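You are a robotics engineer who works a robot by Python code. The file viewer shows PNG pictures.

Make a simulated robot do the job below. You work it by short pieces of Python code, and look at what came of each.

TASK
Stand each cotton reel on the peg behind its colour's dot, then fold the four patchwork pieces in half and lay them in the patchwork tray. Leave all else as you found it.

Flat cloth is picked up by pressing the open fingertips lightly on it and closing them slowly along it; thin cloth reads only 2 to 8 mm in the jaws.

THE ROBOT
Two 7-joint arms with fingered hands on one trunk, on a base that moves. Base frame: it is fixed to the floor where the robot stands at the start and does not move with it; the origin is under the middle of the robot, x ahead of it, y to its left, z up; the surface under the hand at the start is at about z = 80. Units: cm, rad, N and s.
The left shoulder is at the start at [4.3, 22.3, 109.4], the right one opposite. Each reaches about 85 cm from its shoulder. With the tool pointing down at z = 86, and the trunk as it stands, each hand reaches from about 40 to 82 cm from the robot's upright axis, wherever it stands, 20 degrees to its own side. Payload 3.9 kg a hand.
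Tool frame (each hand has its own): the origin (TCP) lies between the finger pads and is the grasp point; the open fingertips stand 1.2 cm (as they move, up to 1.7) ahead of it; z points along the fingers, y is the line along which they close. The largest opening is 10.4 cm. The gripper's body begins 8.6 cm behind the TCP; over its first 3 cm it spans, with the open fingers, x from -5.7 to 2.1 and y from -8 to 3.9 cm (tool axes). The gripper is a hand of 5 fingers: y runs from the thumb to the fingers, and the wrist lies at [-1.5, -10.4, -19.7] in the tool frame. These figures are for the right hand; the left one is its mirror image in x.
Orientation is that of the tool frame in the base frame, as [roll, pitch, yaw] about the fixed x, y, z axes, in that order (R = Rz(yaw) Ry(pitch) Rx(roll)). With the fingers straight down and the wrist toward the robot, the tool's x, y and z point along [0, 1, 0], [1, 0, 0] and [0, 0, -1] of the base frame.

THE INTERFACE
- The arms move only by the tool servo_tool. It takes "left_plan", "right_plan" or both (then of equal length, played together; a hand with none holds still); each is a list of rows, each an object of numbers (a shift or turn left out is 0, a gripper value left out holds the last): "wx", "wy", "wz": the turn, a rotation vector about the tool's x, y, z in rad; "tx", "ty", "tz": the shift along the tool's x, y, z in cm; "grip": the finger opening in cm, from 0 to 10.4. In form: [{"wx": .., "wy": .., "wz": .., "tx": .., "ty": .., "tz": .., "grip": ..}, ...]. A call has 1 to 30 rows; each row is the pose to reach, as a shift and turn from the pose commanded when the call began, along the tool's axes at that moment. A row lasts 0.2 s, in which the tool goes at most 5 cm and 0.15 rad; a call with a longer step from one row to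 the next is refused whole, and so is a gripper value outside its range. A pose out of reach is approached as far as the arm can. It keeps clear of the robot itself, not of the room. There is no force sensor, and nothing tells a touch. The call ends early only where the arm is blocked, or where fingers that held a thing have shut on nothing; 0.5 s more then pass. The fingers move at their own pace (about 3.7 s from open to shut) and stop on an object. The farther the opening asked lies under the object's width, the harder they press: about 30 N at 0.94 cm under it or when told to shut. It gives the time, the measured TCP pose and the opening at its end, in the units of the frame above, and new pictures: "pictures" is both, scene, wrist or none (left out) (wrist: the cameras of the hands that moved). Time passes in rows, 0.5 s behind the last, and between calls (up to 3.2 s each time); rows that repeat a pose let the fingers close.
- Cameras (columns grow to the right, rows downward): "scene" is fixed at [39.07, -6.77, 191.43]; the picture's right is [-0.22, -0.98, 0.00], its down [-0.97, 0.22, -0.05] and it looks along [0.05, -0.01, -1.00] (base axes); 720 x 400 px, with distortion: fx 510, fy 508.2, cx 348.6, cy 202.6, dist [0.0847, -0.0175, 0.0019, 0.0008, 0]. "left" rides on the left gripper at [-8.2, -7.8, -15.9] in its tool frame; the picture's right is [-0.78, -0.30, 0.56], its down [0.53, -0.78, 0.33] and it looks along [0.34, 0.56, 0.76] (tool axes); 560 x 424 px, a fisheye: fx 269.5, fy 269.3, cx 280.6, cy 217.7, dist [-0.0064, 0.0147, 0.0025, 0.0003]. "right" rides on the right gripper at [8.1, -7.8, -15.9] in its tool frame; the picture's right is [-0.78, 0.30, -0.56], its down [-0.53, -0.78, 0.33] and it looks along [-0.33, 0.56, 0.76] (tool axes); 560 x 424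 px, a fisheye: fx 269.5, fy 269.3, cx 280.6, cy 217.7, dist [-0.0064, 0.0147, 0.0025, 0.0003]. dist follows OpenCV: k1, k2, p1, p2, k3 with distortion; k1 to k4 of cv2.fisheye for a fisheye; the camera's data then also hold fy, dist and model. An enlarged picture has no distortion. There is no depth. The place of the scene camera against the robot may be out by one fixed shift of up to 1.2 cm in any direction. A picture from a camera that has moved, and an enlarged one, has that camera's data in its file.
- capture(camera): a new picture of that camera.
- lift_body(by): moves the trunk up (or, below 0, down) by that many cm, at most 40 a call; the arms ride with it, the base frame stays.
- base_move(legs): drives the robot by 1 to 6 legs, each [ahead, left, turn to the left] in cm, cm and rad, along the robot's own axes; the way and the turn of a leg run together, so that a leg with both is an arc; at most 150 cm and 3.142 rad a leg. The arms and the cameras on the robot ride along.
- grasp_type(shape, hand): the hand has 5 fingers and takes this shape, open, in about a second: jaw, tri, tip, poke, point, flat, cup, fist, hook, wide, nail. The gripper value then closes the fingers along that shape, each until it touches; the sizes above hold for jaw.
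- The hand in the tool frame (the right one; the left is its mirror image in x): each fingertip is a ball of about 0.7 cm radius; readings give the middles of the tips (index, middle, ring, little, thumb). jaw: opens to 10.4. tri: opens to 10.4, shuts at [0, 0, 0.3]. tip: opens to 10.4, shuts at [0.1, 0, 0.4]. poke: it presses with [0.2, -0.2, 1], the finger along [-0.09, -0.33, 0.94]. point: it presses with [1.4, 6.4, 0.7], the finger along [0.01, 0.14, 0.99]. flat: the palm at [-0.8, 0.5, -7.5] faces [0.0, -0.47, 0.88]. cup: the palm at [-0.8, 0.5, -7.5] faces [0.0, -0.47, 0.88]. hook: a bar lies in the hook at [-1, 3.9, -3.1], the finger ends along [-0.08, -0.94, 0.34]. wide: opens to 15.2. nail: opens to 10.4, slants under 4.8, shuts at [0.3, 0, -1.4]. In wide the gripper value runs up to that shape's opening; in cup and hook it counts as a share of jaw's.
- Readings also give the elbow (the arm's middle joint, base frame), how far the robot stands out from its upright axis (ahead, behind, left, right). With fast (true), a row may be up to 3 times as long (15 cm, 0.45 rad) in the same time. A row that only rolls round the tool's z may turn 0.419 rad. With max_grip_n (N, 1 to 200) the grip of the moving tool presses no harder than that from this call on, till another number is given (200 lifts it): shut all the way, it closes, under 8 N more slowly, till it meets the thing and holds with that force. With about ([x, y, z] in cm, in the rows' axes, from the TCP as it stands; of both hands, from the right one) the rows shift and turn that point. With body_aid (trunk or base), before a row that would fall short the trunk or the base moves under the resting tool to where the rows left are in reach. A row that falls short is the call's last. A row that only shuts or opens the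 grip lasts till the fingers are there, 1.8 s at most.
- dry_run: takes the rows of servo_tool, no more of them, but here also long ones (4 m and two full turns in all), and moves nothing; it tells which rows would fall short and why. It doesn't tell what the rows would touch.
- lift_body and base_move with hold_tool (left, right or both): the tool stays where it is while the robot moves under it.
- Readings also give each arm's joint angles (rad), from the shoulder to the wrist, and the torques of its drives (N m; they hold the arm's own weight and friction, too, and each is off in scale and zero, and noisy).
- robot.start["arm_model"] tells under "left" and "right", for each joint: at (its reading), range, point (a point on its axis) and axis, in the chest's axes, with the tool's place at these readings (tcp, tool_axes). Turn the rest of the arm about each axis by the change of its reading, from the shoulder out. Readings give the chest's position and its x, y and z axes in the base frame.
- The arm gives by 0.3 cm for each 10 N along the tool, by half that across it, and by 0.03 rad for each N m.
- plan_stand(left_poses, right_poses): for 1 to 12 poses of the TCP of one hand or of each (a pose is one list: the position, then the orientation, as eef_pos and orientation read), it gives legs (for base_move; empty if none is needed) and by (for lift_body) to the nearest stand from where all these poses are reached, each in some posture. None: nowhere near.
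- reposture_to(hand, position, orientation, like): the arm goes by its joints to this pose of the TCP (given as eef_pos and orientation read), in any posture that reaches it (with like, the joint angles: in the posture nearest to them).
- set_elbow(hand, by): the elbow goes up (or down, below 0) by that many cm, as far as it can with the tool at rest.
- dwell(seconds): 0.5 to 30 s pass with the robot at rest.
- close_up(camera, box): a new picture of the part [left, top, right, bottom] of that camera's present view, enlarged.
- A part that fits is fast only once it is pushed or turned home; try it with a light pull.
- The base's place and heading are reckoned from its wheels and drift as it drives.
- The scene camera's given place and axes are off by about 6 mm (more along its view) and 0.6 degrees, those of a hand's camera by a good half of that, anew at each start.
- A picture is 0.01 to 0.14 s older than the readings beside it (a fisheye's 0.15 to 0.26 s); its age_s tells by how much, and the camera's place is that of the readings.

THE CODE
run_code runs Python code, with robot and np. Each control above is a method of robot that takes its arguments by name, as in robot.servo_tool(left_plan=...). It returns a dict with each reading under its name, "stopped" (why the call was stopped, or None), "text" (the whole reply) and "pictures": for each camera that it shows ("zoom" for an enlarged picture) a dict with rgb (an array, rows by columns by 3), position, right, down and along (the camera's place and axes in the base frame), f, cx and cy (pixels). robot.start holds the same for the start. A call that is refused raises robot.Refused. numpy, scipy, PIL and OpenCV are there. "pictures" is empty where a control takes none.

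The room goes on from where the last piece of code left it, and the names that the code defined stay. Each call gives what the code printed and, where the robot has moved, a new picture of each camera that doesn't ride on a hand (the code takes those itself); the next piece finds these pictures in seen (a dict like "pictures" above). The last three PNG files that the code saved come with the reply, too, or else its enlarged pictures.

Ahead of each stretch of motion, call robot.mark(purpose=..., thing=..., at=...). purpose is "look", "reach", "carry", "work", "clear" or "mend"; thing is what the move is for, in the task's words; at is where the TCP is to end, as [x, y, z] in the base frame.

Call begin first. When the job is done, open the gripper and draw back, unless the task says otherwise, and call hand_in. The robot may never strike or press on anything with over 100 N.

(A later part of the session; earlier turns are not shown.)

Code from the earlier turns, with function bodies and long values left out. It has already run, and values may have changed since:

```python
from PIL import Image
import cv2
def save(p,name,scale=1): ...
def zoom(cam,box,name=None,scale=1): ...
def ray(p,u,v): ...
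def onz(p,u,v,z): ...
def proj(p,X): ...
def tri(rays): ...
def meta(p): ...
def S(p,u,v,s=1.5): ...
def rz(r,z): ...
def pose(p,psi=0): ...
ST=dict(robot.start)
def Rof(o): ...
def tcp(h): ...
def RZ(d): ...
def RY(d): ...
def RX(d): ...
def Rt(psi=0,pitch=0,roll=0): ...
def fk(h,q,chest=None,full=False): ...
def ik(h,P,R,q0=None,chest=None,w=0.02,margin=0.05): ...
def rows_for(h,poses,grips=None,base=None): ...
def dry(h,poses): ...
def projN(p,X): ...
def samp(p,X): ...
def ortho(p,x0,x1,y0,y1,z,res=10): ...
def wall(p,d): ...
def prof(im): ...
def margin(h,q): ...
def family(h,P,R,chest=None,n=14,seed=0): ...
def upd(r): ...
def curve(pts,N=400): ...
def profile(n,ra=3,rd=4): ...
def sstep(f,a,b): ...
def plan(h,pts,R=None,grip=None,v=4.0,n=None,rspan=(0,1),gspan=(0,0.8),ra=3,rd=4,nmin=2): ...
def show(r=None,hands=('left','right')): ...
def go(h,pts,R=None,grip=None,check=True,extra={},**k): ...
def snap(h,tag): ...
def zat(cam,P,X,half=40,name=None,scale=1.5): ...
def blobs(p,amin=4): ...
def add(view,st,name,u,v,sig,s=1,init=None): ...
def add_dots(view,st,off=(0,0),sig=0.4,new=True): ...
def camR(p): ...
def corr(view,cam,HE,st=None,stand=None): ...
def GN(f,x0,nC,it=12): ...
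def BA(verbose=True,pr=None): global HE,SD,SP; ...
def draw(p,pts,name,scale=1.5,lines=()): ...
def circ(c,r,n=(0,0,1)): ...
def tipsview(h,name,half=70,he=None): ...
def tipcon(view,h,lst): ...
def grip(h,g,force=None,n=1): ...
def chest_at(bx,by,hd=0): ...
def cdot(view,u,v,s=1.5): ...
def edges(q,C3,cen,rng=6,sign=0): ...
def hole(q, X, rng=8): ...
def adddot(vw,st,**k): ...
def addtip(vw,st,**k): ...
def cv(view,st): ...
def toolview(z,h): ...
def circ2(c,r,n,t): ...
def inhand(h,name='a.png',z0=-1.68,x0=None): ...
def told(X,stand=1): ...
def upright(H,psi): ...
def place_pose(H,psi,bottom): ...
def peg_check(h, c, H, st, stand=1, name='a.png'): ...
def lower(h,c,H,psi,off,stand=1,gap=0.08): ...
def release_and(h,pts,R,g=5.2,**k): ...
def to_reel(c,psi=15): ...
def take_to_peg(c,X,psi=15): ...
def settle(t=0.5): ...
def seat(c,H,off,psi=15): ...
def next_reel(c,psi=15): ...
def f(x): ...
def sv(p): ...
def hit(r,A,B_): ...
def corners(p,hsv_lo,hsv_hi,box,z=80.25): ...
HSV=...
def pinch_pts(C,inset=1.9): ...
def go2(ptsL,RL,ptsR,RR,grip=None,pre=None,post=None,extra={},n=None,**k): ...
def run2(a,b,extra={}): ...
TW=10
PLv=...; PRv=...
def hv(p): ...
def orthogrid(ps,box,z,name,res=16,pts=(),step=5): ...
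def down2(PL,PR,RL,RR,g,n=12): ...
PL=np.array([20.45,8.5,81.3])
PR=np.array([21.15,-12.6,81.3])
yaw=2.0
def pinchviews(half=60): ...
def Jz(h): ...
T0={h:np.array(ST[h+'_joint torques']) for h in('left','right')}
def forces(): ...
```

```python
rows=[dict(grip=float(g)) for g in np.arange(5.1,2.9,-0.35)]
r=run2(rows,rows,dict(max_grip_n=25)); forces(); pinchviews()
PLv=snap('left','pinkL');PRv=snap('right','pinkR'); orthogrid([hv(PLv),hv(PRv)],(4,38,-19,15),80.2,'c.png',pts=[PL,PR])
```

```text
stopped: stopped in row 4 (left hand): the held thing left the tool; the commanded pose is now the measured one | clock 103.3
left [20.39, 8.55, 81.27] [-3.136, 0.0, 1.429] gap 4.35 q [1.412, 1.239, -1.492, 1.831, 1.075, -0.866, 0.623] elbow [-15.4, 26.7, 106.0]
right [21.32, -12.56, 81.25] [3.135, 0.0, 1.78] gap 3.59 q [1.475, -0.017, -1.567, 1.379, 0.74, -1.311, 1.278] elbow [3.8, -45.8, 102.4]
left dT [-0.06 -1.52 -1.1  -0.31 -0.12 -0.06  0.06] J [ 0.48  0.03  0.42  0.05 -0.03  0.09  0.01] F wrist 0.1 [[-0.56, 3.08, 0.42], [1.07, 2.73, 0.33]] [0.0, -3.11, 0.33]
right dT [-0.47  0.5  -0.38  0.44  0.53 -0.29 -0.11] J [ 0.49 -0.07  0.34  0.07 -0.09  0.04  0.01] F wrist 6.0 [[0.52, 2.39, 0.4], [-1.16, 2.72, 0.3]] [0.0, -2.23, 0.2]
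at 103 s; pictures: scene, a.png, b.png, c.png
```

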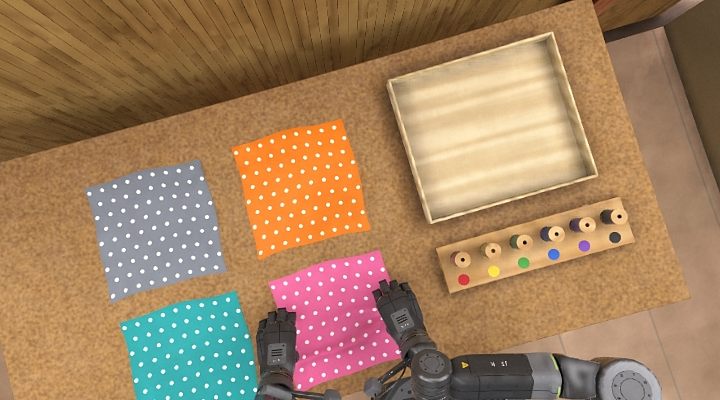

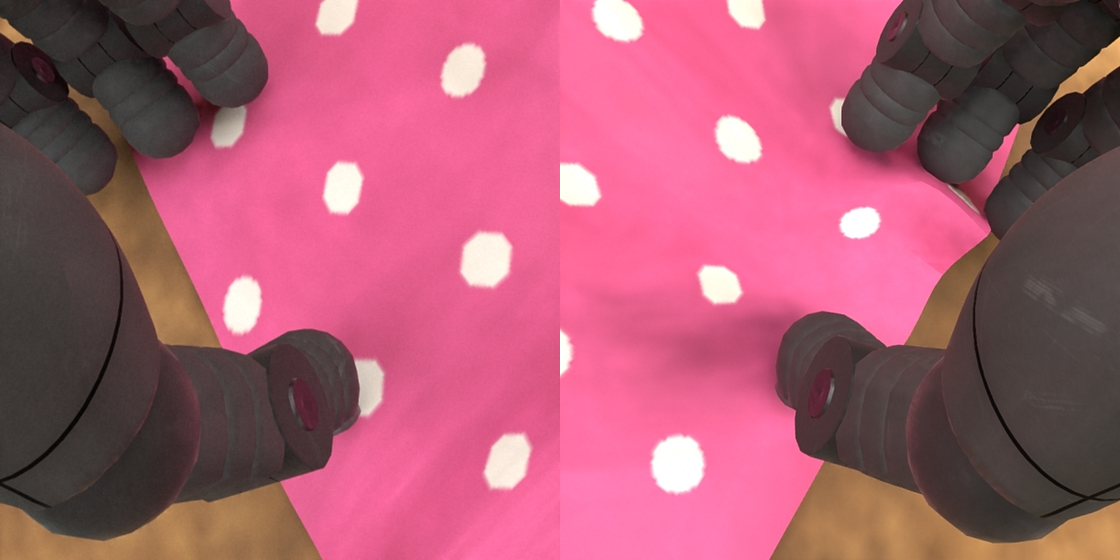

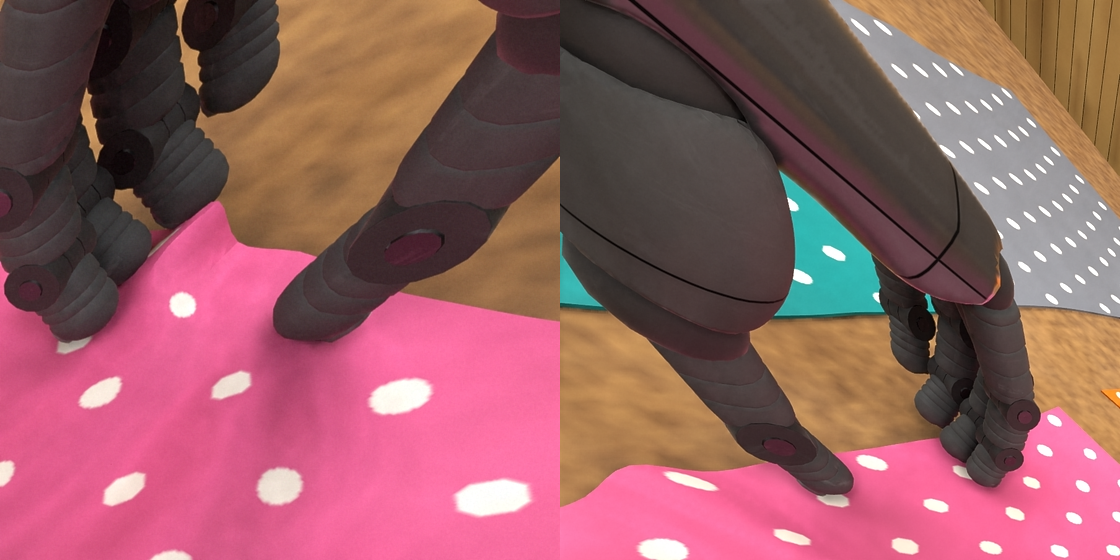

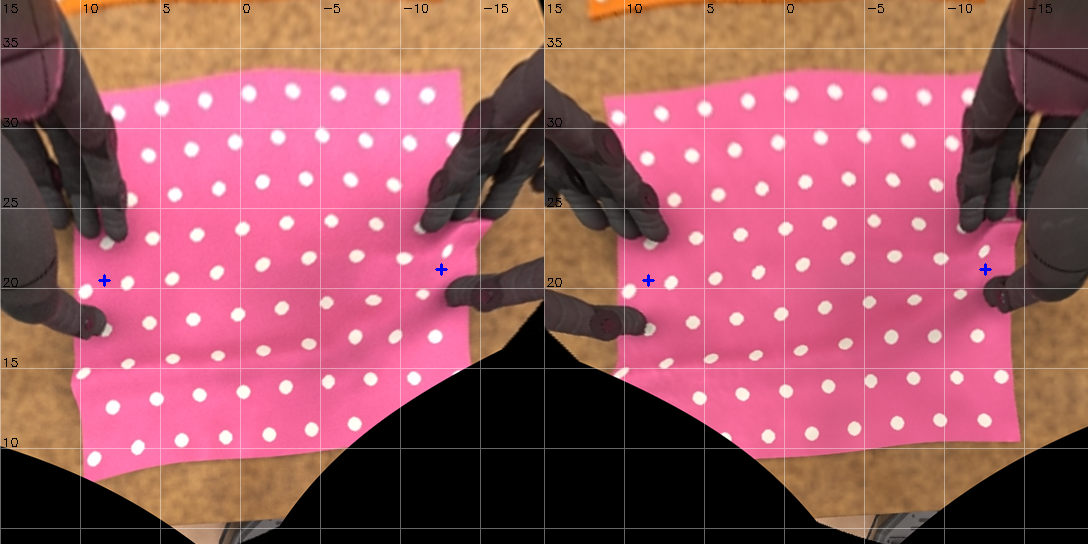

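```python
def press_close(PL,PR,RL,RR,pre=None,press=0.35,rate=0.5,tail=3,force=25):
    out=[]; g={h:ST[h+'_finger_gap'] for h in('left','right')}; n=int(np.ceil(max(g.values())/rate))+tail
    for h,P,R in(('left',PL,RL),('right',PR,RR)):
        P=np.array(P,float); ps=[(np.array(p),R) for p in (pre[h] if pre else [])]+[(P-[0,0,press*0.6],R),(P-[0,0,press],R)]; G=[None]*len(ps)
        for i in range(n): ps.append((P-[0,0,press+0.004*(i+1)],R)); G.append(max(0,g[h]-rate*(i+1)))
        out.append(rows_for(h,ps,G))
    return run2(*out,dict(max_grip_n=force))
robot.mark(purpose='mend',thing='pink patchwork piece',at=[19.85,8.55,81.25])
pl,_=tcp('left'); pr,_=tcp('right'); PL2=np.array([19.85,8.55,81.27]); PR2=np.array([21.3,-12.56,81.27])
r=press_close(PL2,PR2,Rt(yaw-TW,pitch=-0.3),Rt(yaw+TW,pitch=0.1),pre=dict(left=[pl+[0,0,0.35],PL2+[0,0,0.35],PL2+[0,0,0.1]],right=[pr,pr,pr]))
forces(); pinchviews()
PLv=snap('left','pinkL');PRv=snap('right','pinkR'); orthogrid([hv(PLv),hv(PRv)],(4,38,-19,15),80.2,'c.png',pts=[PL2,PR2])
```

```text
stopped: stopped in row 7 (left hand): the held thing left the tool; the commanded pose is now the measured one | clock 106.3
left [20.08, 8.46, 81.32] [3.129, 0.002, 1.429] gap 3.25 q [1.4, 1.255, -1.487, 1.855, 1.052, -0.85, 0.644] elbow [-15.9, 26.9, 106.0]
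right [21.44, -12.48, 81.28] [3.135, -0.002, 1.782] gap 2.53 q [1.473, -0.021, -1.564, 1.374, 0.74, -1.307, 1.272] elbow [3.8, -45.8, 102.4]
left dT [-1.34  0.1  -1.19  0.04  0.05 -0.34 -0.02] J [ 0.48  0.03  0.42  0.05 -0.03  0.09  0.01] F wrist 3.4 [[-0.6, 2.41, 0.41], [1.11, 2.55, 0.46]] [-0.07, -2.49, 0.33]
right dT [-1.5   0.59 -1.24  0.27  0.98 -0.36 -0.16] J [ 0.49 -0.07  0.34  0.07 -0.09  0.04  0.01] F wrist 10.3 [[0.58, 2.19, 0.45], [-1.12, 1.98, 0.41]] [-0.06, -1.92, 0.29]
at 107 s; pictures: scene, a.png, b.png, c.png
```

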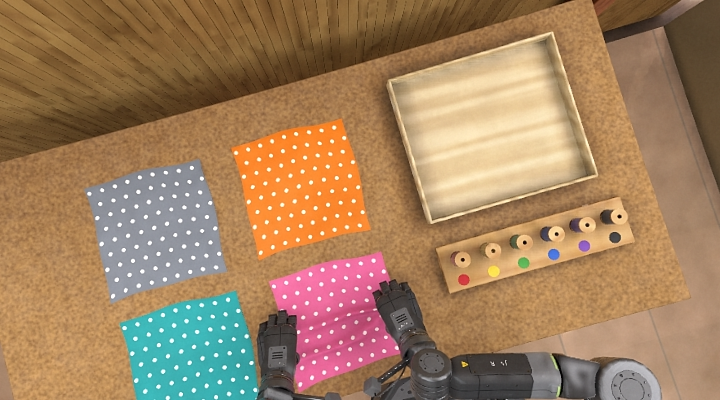

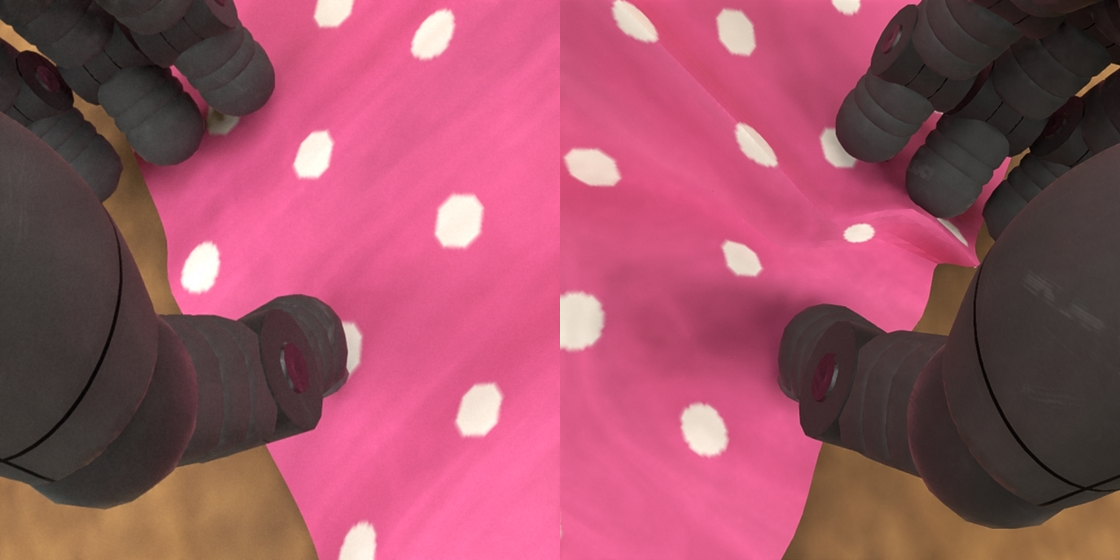

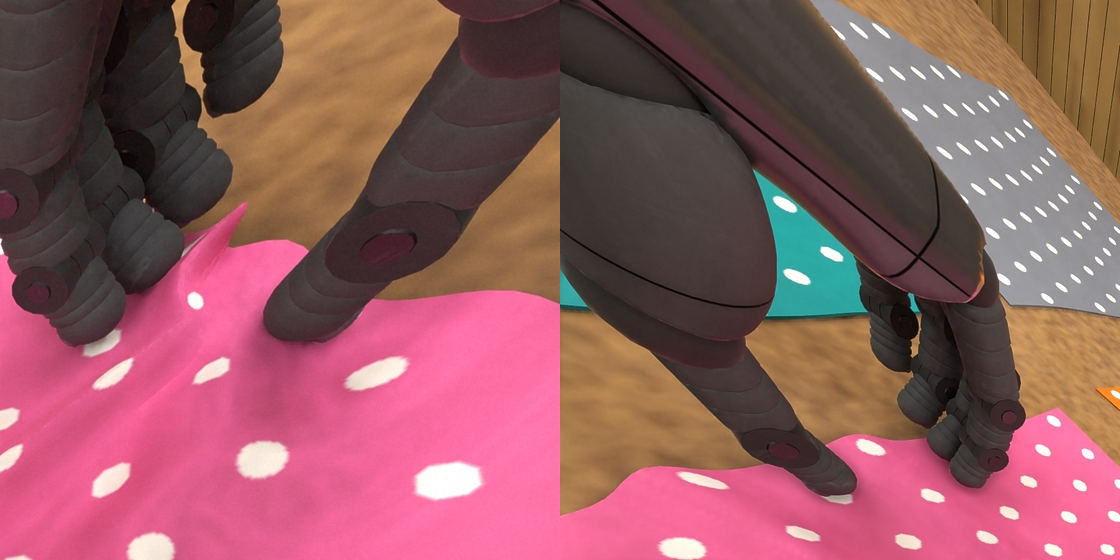

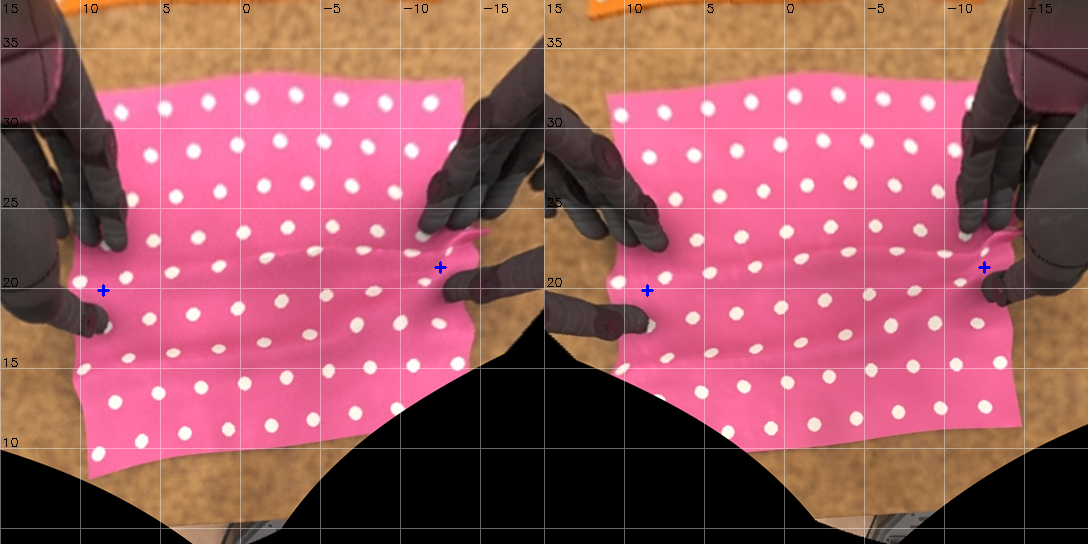

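```python
robot.mark(purpose='work',thing='pink patchwork piece',at=[21.3,-12.5,81.25])
pl,_=tcp('left'); pr,_=tcp('right')
def closing(h,P,R,press=0.25,n=8):
    P=np.array(P,float); return rows_for(h,[(P-[0,0,press+0.003*i],R) for i in range(n+1)],[None]+[0]*n)
r=run2(closing('left',[20.0,8.5,81.27],Rt(yaw-TW,pitch=0.1)),closing('right',[21.4,-12.5,81.27],Rt(yaw+TW,pitch=0.2)),dict(max_grip_n=25))
forces(); pinchviews()
PLv=snap('left','pinkL');PRv=snap('right','pinkR'); orthogrid([hv(PLv),hv(PRv)],(4,38,-19,15),80.2,'c.png',pts=[PL2,PR2])
```

```text
stopped: None | clock 110.7
left [19.97, 8.52, 81.22] [-3.14, 0.002, 1.429] gap 0.0 q [1.401, 1.25, -1.487, 1.845, 1.066, -0.86, 0.632] elbow [-15.8, 26.8, 106.0]
right [21.42, -12.47, 81.34] [-3.14, 0.0, 1.78] gap 0.0 q [1.473, -0.026, -1.559, 1.361, 0.75, -1.309, 1.26] elbow [3.8, -45.6, 102.4]
left dT [-2.49 -0.69 -2.71 -0.23  0.31 -0.54 -0.01] J [ 0.48  0.03  0.41  0.05 -0.03  0.09  0.01] F wrist 6.2 [[-0.62, 0.25, 0.38], [1.03, 0.69, 0.39]] [0.31, 0.04, 0.24]
right dT [-3.9   0.85 -2.88  0.64  1.35 -0.44 -0.2 ] J [ 0.49 -0.07  0.34  0.07 -0.09  0.04  0.01] F wrist 14.2 [[0.67, 0.36, 0.52], [-1.26, 0.57, 0.41]] [0.15, -1.0, 0.22]
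at 112 s; pictures: scene, a.png, b.png, c.png
```

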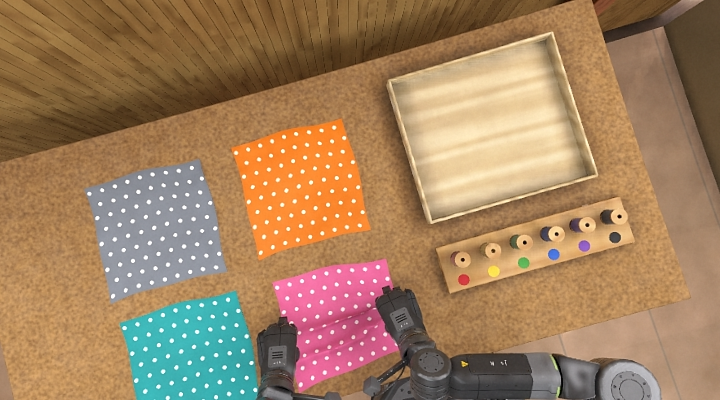

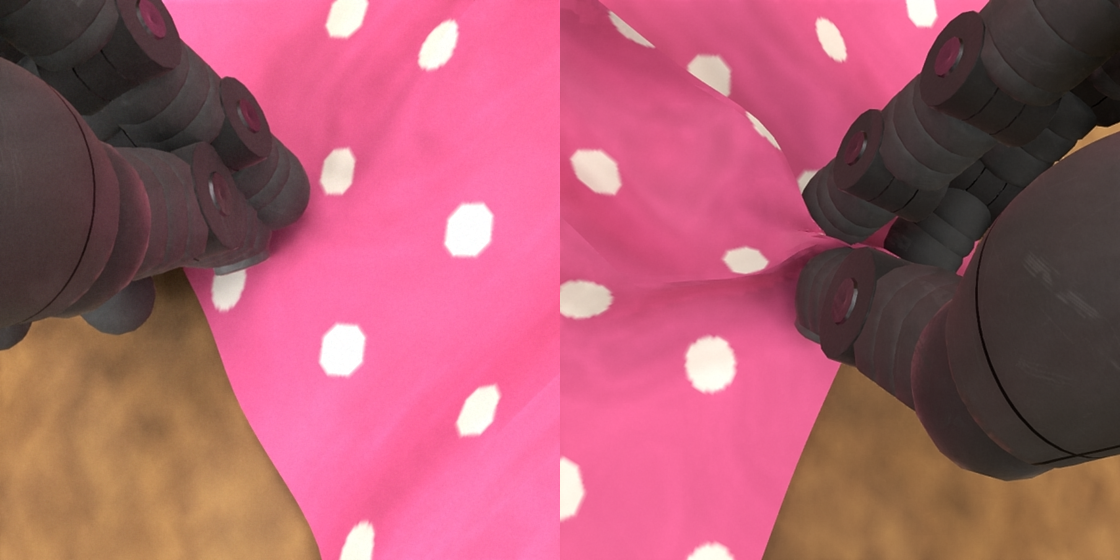

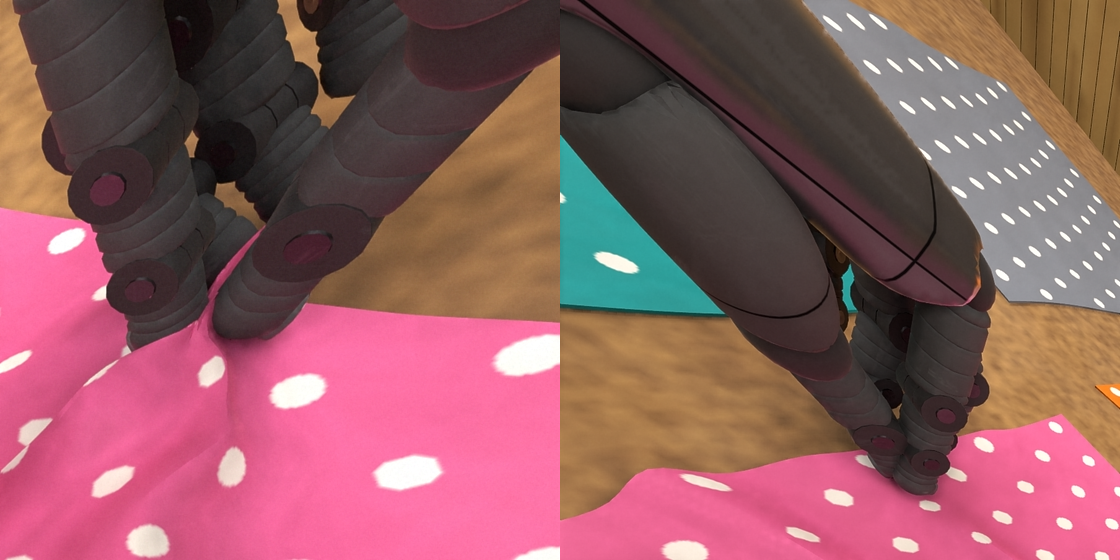

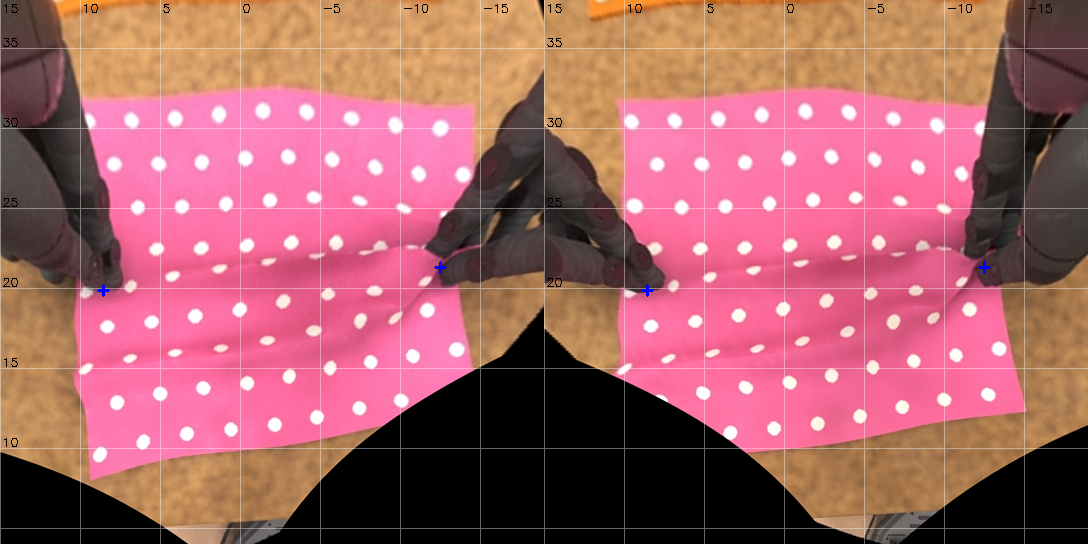

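```python
print(ST['left_fingertips'],ST['right_fingertips'])
P=robot.capture(camera='right')['pictures']['right']; z=zat('right',P,tcp('left')[0]-[0,0,0.5],22); 
p0,Rb=tcp('left'); tips=[p0+Rb@np.array(t) for t in ST['left_fingertips']]; q=hv(z)
draw(q,tips,'a.png',lines=[circ(t,0.7,t-q['position']) for t in tips]); print(np.array(tips))
tipsview('left','b.png',70)
P=robot.capture(camera='left')['pictures']['left']; z=zat('left',P,tcp('right')[0]-[0,0,0.5],25,'c.png')
```

```text
[[-0.62, 0.25, 0.38], [1.03, 0.69, 0.39], [2.69, -0.06, 0.08], [4.24, 0.05, -1.23], [0.31, 0.04, 0.24]] [[0.67, 0.36, 0.52], [-1.26, 0.57, 0.41], [-2.64, -0.06, -0.01], [-4.23, 0.16, -1.2], [0.15, -1.0, 0.22]]
[[20.13  7.87 80.84]
 [20.8   9.44 80.83]
 [20.29 11.19 81.13]
 [20.62 12.71 82.44]
 [20.05  8.82 80.98]]
at 116 s; pictures: a.png, b.png, c.png
```

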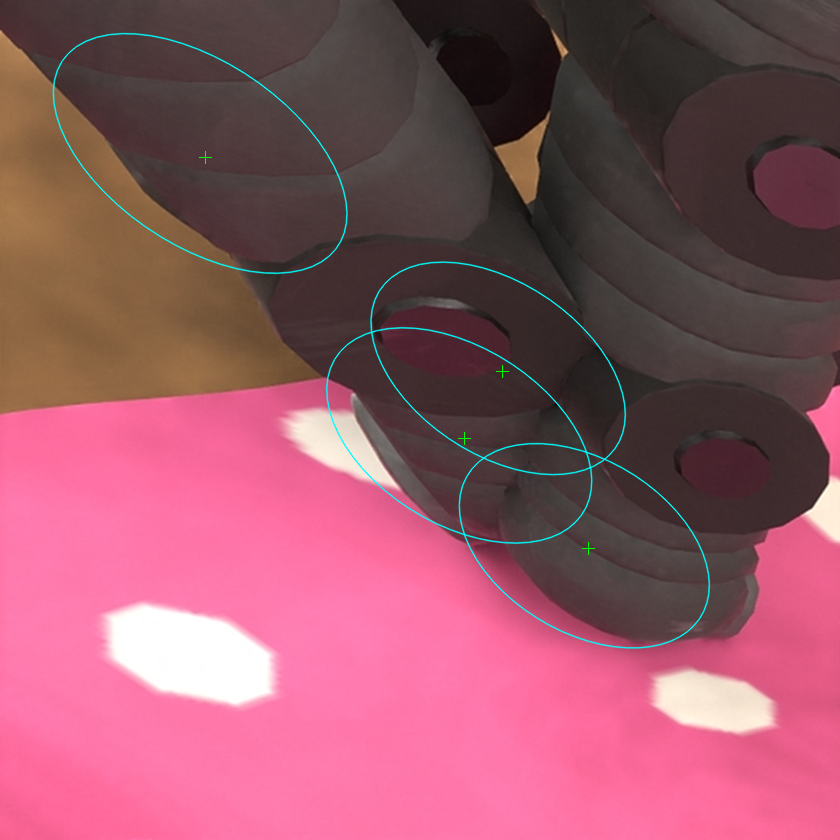

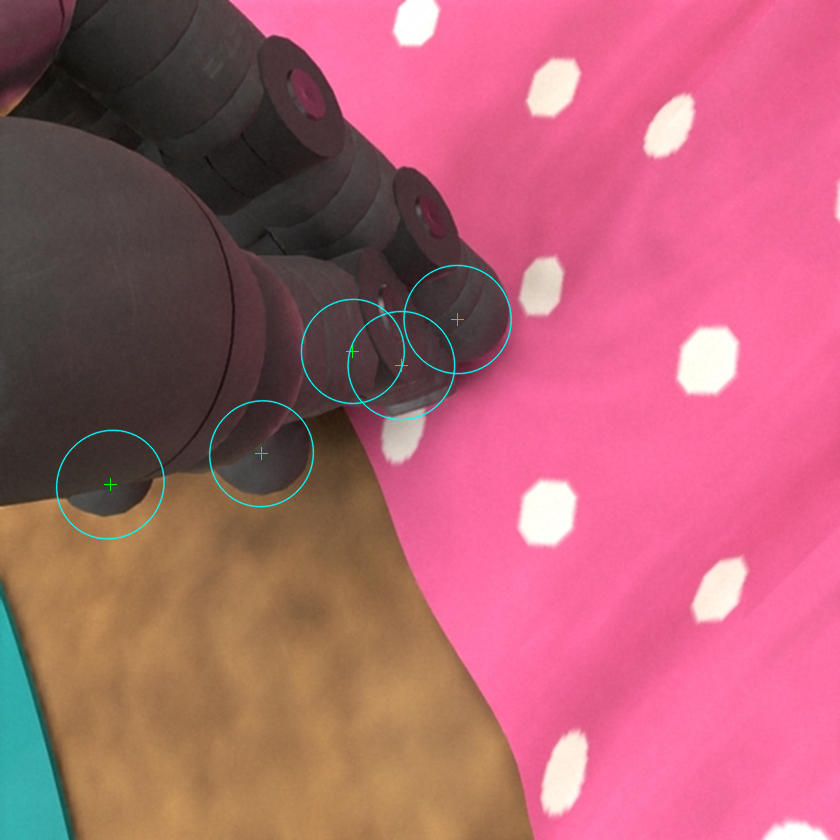

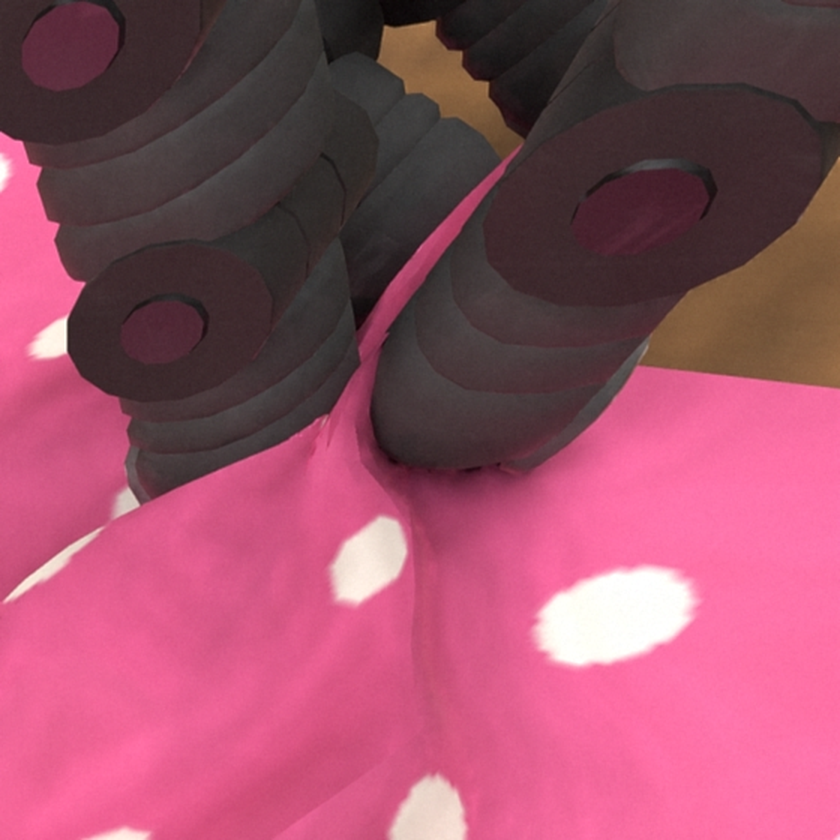

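```python
robot.mark(purpose='mend',thing='pink patchwork piece',at=[19.85,8.5,81.2])
pl,_=tcp('left'); RL=Rt(yaw-TW,pitch=-0.25); P=np.array([19.85,8.5,81.25])
# the commanded pose lies about 0.2 cm under the measured one while pressing
base=(np.array([20.0,8.5,81.0]),tcp('left')[1])
ps=[(P+[0,0,0.3],RL),(P+[0,0,0.8],RL)]+[(P+[0,0,0.8+0.01*i],RL) for i in range(8)]+[(P+[0,0,0.5],RL),(P+[0,0,0.1],RL),(P-[0,0,0.25],RL),(P-[0,0,0.45],RL)]
G=[None]+[5.2]*13
r=upd(robot.servo_tool(left_plan=rows_for('left',ps,G,base=base))); show(r); forces()
```

```text
stopped: stopped in row 1 (left hand): the held thing left the tool; the commanded pose is now the measured one | clock 116.4
left [19.84, 8.52, 81.29] [-3.14, 0.002, 1.429] gap 0.0 q [1.401, 1.257, -1.485, 1.857, 1.065, -0.864, 0.635] elbow [-16.0, 26.9, 106.1]
right [21.43, -12.47, 81.39] [-3.14, 0.0, 1.78] gap 0.0 q [1.475, -0.024, -1.557, 1.367, 0.75, -1.314, 1.262] elbow [3.8, -45.6, 102.4]
left dT [-0.31  0.25 -0.76  0.02 -0.05 -0.24  0.07] J [ 0.47  0.03  0.41  0.05 -0.03  0.09  0.01] F wrist 2.1 [[-0.62, 0.25, 0.38], [1.06, 0.77, 0.38]] [0.24, 0.2, 0.17]
right dT [-0.83  0.63 -0.76  0.68  0.38 -0.15 -0.07] J [ 0.49 -0.07  0.34  0.07 -0.09  0.04  0.01] F wrist 4.1 [[0.67, 0.36, 0.52], [-1.26, 0.57, 0.41]] [0.15, -1.0, 0.22]
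at 116 s; pictures: scene
```

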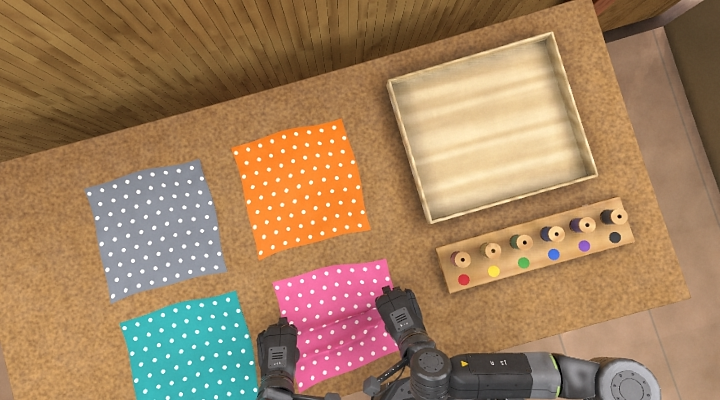

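```python
ps=[(P+[0,0,0.6],RL)]+[(P+[0,0,0.8+0.01*i],RL) for i in range(8)]+[(P+[0,0,0.5],RL),(P+[0,0,0.1],RL),(P-[0,0,0.25],RL),(P-[0,0,0.45],RL)]
r=upd(robot.servo_tool(left_plan=rows_for('left',ps,[5.2]*13))); show(r); forces(); pinchviews()
```

```text
stopped: None | clock 121.5
left [19.94, 8.46, 81.22] [3.133, 0.004, 1.429] gap 5.15 q [1.389, 1.255, -1.478, 1.854, 1.052, -0.852, 0.642] elbow [-16.0, 26.9, 106.0]
right [21.39, -12.48, 81.38] [-3.14, 0.0, 1.78] gap 0.0 q [1.473, -0.024, -1.559, 1.363, 0.75, -1.312, 1.26] elbow [3.8, -45.6, 102.4]
left dT [-2.69 -1.62 -3.   -0.84  0.29 -0.54 -0.08] J [ 0.48  0.03  0.42  0.05 -0.03  0.09  0.01] F wrist 6.2 [[-0.62, 3.27, 0.36], [1.05, 3.25, 0.4]] [-0.03, -3.48, 0.29]
right dT [-0.63 -0.45 -0.69  0.15  0.63 -0.13 -0.13] J [ 0.49 -0.07  0.34  0.07 -0.09  0.04  0.01] F wrist 6.3 [[0.65, 0.35, 0.4], [-1.26, 0.57, 0.41]] [0.15, -1.0, 0.22]
at 122 s; pictures: scene, a.png, b.png
```

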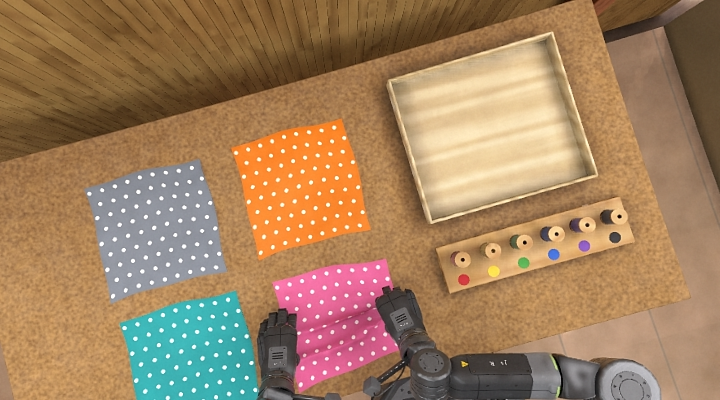

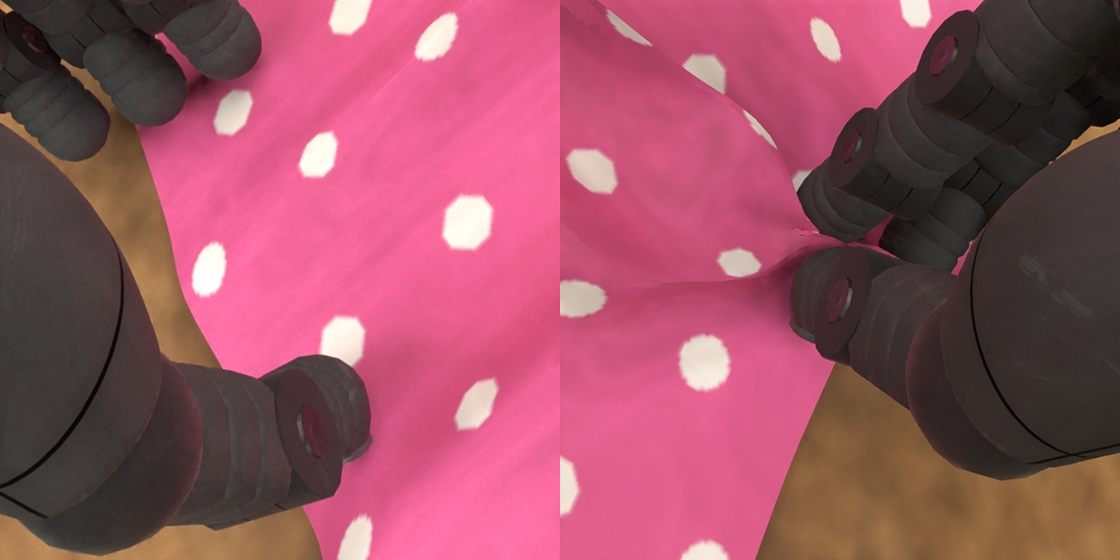

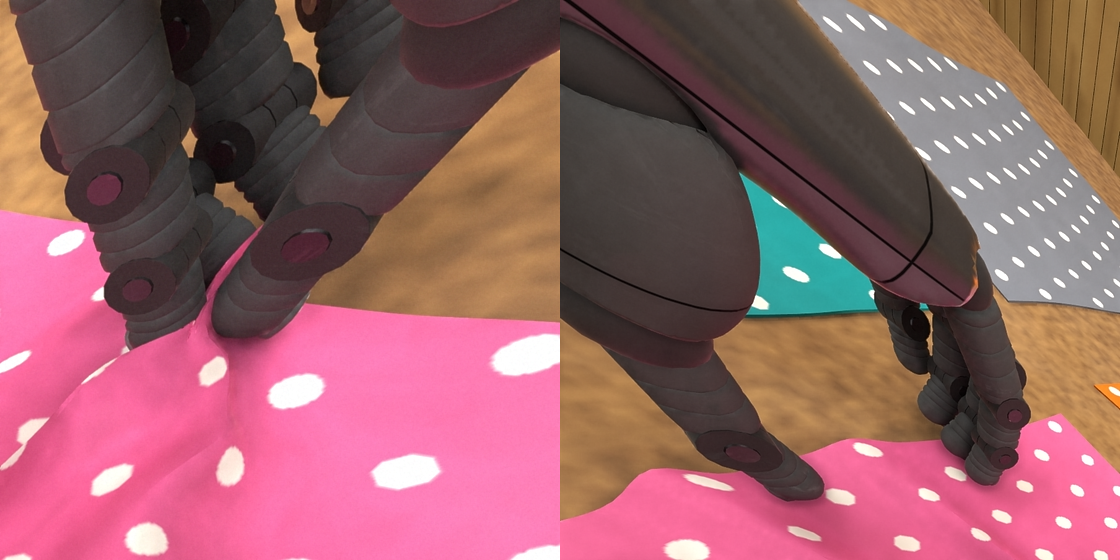

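```python
robot.mark(purpose='work',thing='pink patchwork piece',at=[19.9,8.5,81.2])
rows=[dict(tz=0.15+0.003*i,grip=0.0) for i in range(14)]
r=upd(robot.servo_tool(left_plan=rows,max_grip_n=7.5)); show(r); forces(); pinchviews()
```

```text
stopped: None | clock 124.9
left [19.85, 8.42, 81.14] [3.135, 0.004, 1.429] gap 2.34 q [1.388, 1.255, -1.478, 1.854, 1.054, -0.85, 0.639] elbow [-15.9, 26.9, 105.9]
right [21.33, -12.47, 81.39] [-3.14, 0.0, 1.78] gap 0.0 q [1.473, -0.026, -1.559, 1.361, 0.75, -1.312, 1.26] elbow [3.8, -45.6, 102.4]
left dT [-3.59 -1.35 -3.31 -1.52 -0.04 -0.56  0.05] J [ 0.48  0.03  0.42  0.05 -0.03  0.09  0.01] F wrist 5.1 [[-0.58, 0.79, 0.22], [1.15, 1.92, 0.33]] [-0.03, -1.87, 0.15]
right dT [ 0.31  0.69 -0.23  0.08  0.24 -0.16 -0.08] J [ 0.49 -0.07  0.34  0.07 -0.09  0.04  0.01] F wrist 2.9 [[0.65, 0.35, 0.4], [-1.26, 0.57, 0.41]] [0.15, -1.0, 0.22]
at 125 s; pictures: scene, a.png, b.png
```

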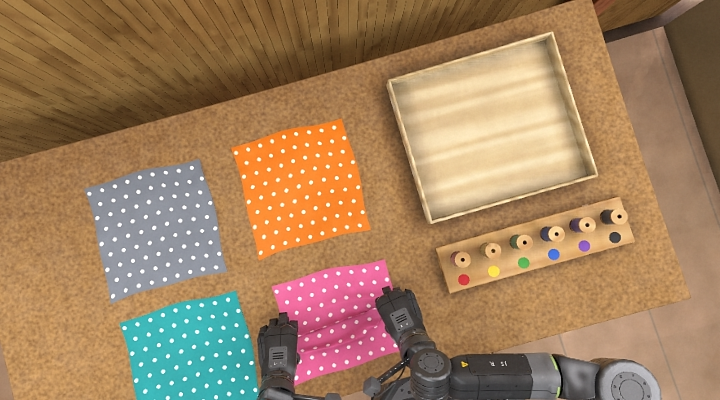

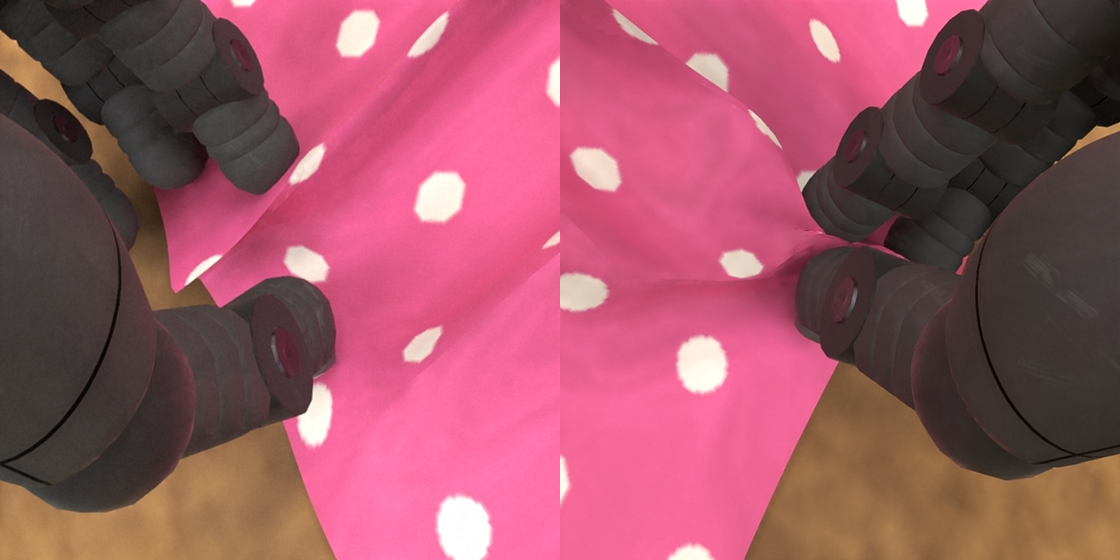

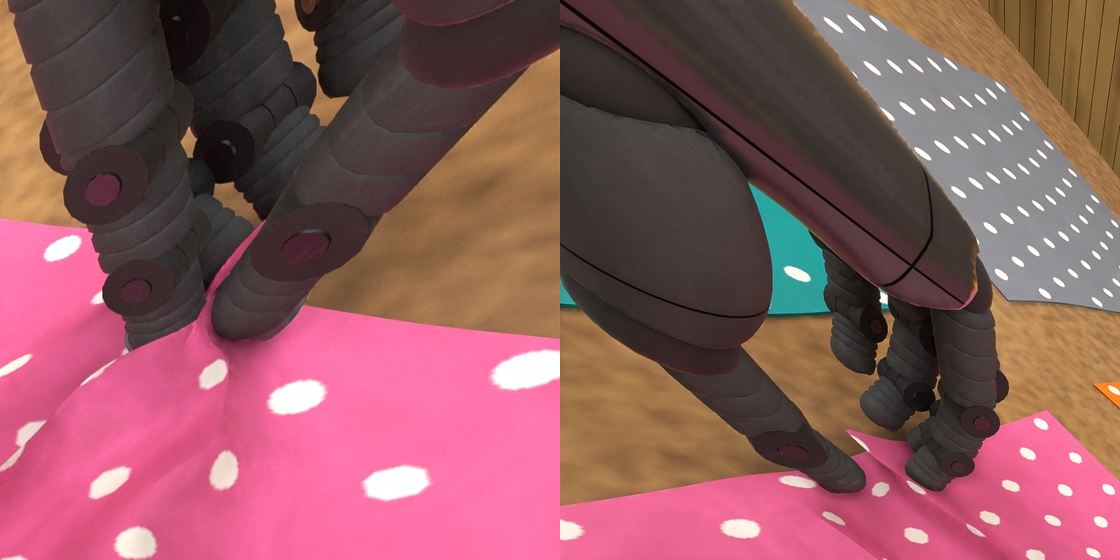

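```python
rows=[dict(tz=-0.1-0.003*i,grip=0.0) for i in range(6)]
r=upd(robot.servo_tool(left_plan=rows,max_grip_n=25)); show(r); forces(); pinchviews()
```

```text
stopped: None | clock 126.8
left [20.09, 8.35, 81.27] [3.126, 0.007, 1.429] gap 0.0 q [1.388, 1.257, -1.475, 1.855, 1.051, -0.843, 0.644] elbow [-16.0, 26.9, 105.9]
right [21.43, -12.46, 81.4] [-3.14, 0.0, 1.78] gap 0.0 q [1.475, -0.026, -1.557, 1.361, 0.75, -1.312, 1.26] elbow [3.8, -45.6, 102.4]
left dT [-4.53  0.96 -3.99 -0.91  0.3  -1.62 -0.2 ] J [ 0.48  0.03  0.42  0.05 -0.03  0.09  0.01] F wrist 16.2 [[-0.71, 0.43, 0.51], [1.07, 0.57, 0.25]] [0.12, -0.6, 0.07]
right dT [ 0.42  1.47 -0.18 -0.15  0.09 -0.2  -0.09] J [ 0.49 -0.07  0.34  0.07 -0.09  0.04  0.01] F wrist 1.7 [[0.65, 0.35, 0.4], [-1.26, 0.57, 0.41]] [0.15, -1.0, 0.22]
at 127 s; pictures: scene, a.png, b.png
```

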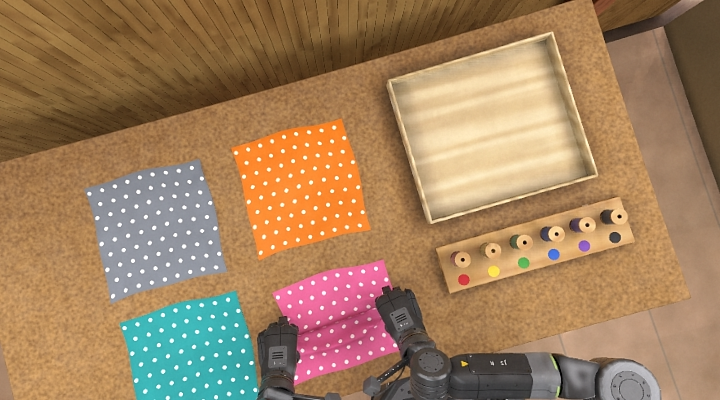

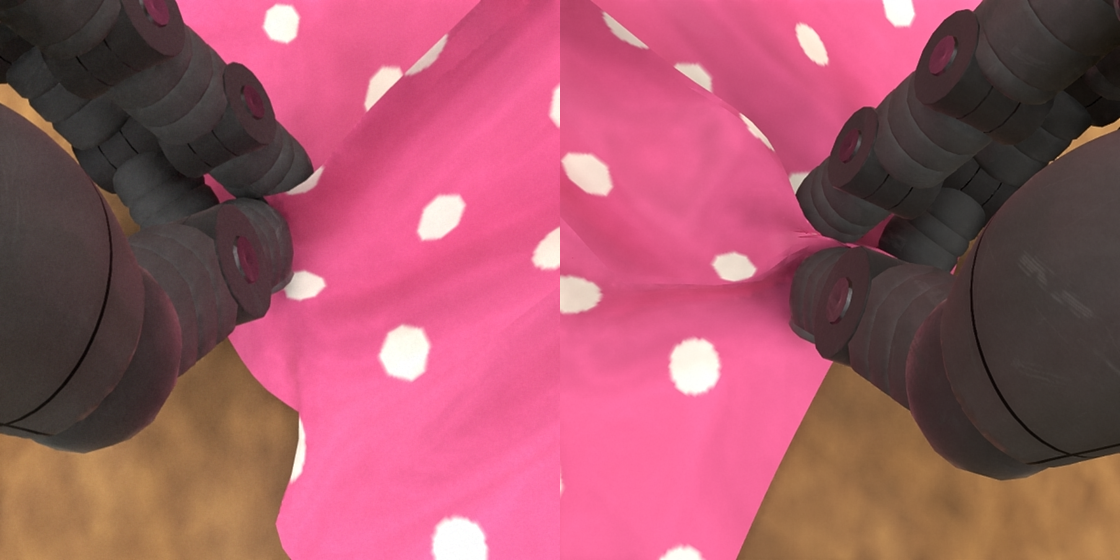

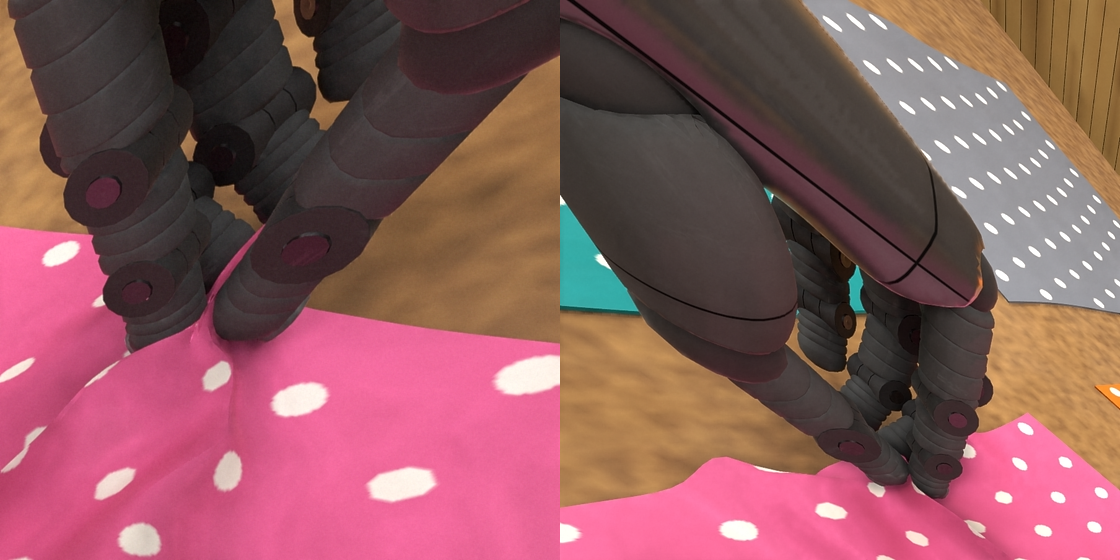

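```python
robot.mark(purpose='work',thing='pink patchwork piece',at=[21.4,-12.5,99])
pl,_=tcp('left'); pr,_=tcp('right')
r=go2([pl+[0,0,4.5]],None,[pr+[0,0,4.2]],None,v=1.2); print(ST['left_fingertips'],ST['right_fingertips']); pinchviews()
```

```text
stopped: None | clock 128.8
left [19.94, 8.46, 85.23] [3.135, 0.005, 1.429] gap 0.0 q [1.45, 1.272, -1.424, 1.883, 1.134, -0.948, 0.597] elbow [-16.3, 27.1, 106.9]
right [21.44, -12.45, 85.52] [-3.14, 0.0, 1.78] gap 0.0 q [1.531, -0.021, -1.497, 1.393, 0.801, -1.379, 1.232] elbow [4.2, -45.7, 104.41]
[[-0.6, 0.4, 0.5], [1.07, 0.57, 0.25], [2.74, 0.0, 0.03], [4.29, 0.28, -1.2], [0.13, -0.53, 0.08]] [[0.65, 0.35, 0.4], [-1.26, 0.57, 0.41], [-2.64, -0.06, -0.01], [-4.23, 0.16, -1.2], [0.15, -1.0, 0.22]]
at 129 s; pictures: scene, a.png, b.png
```

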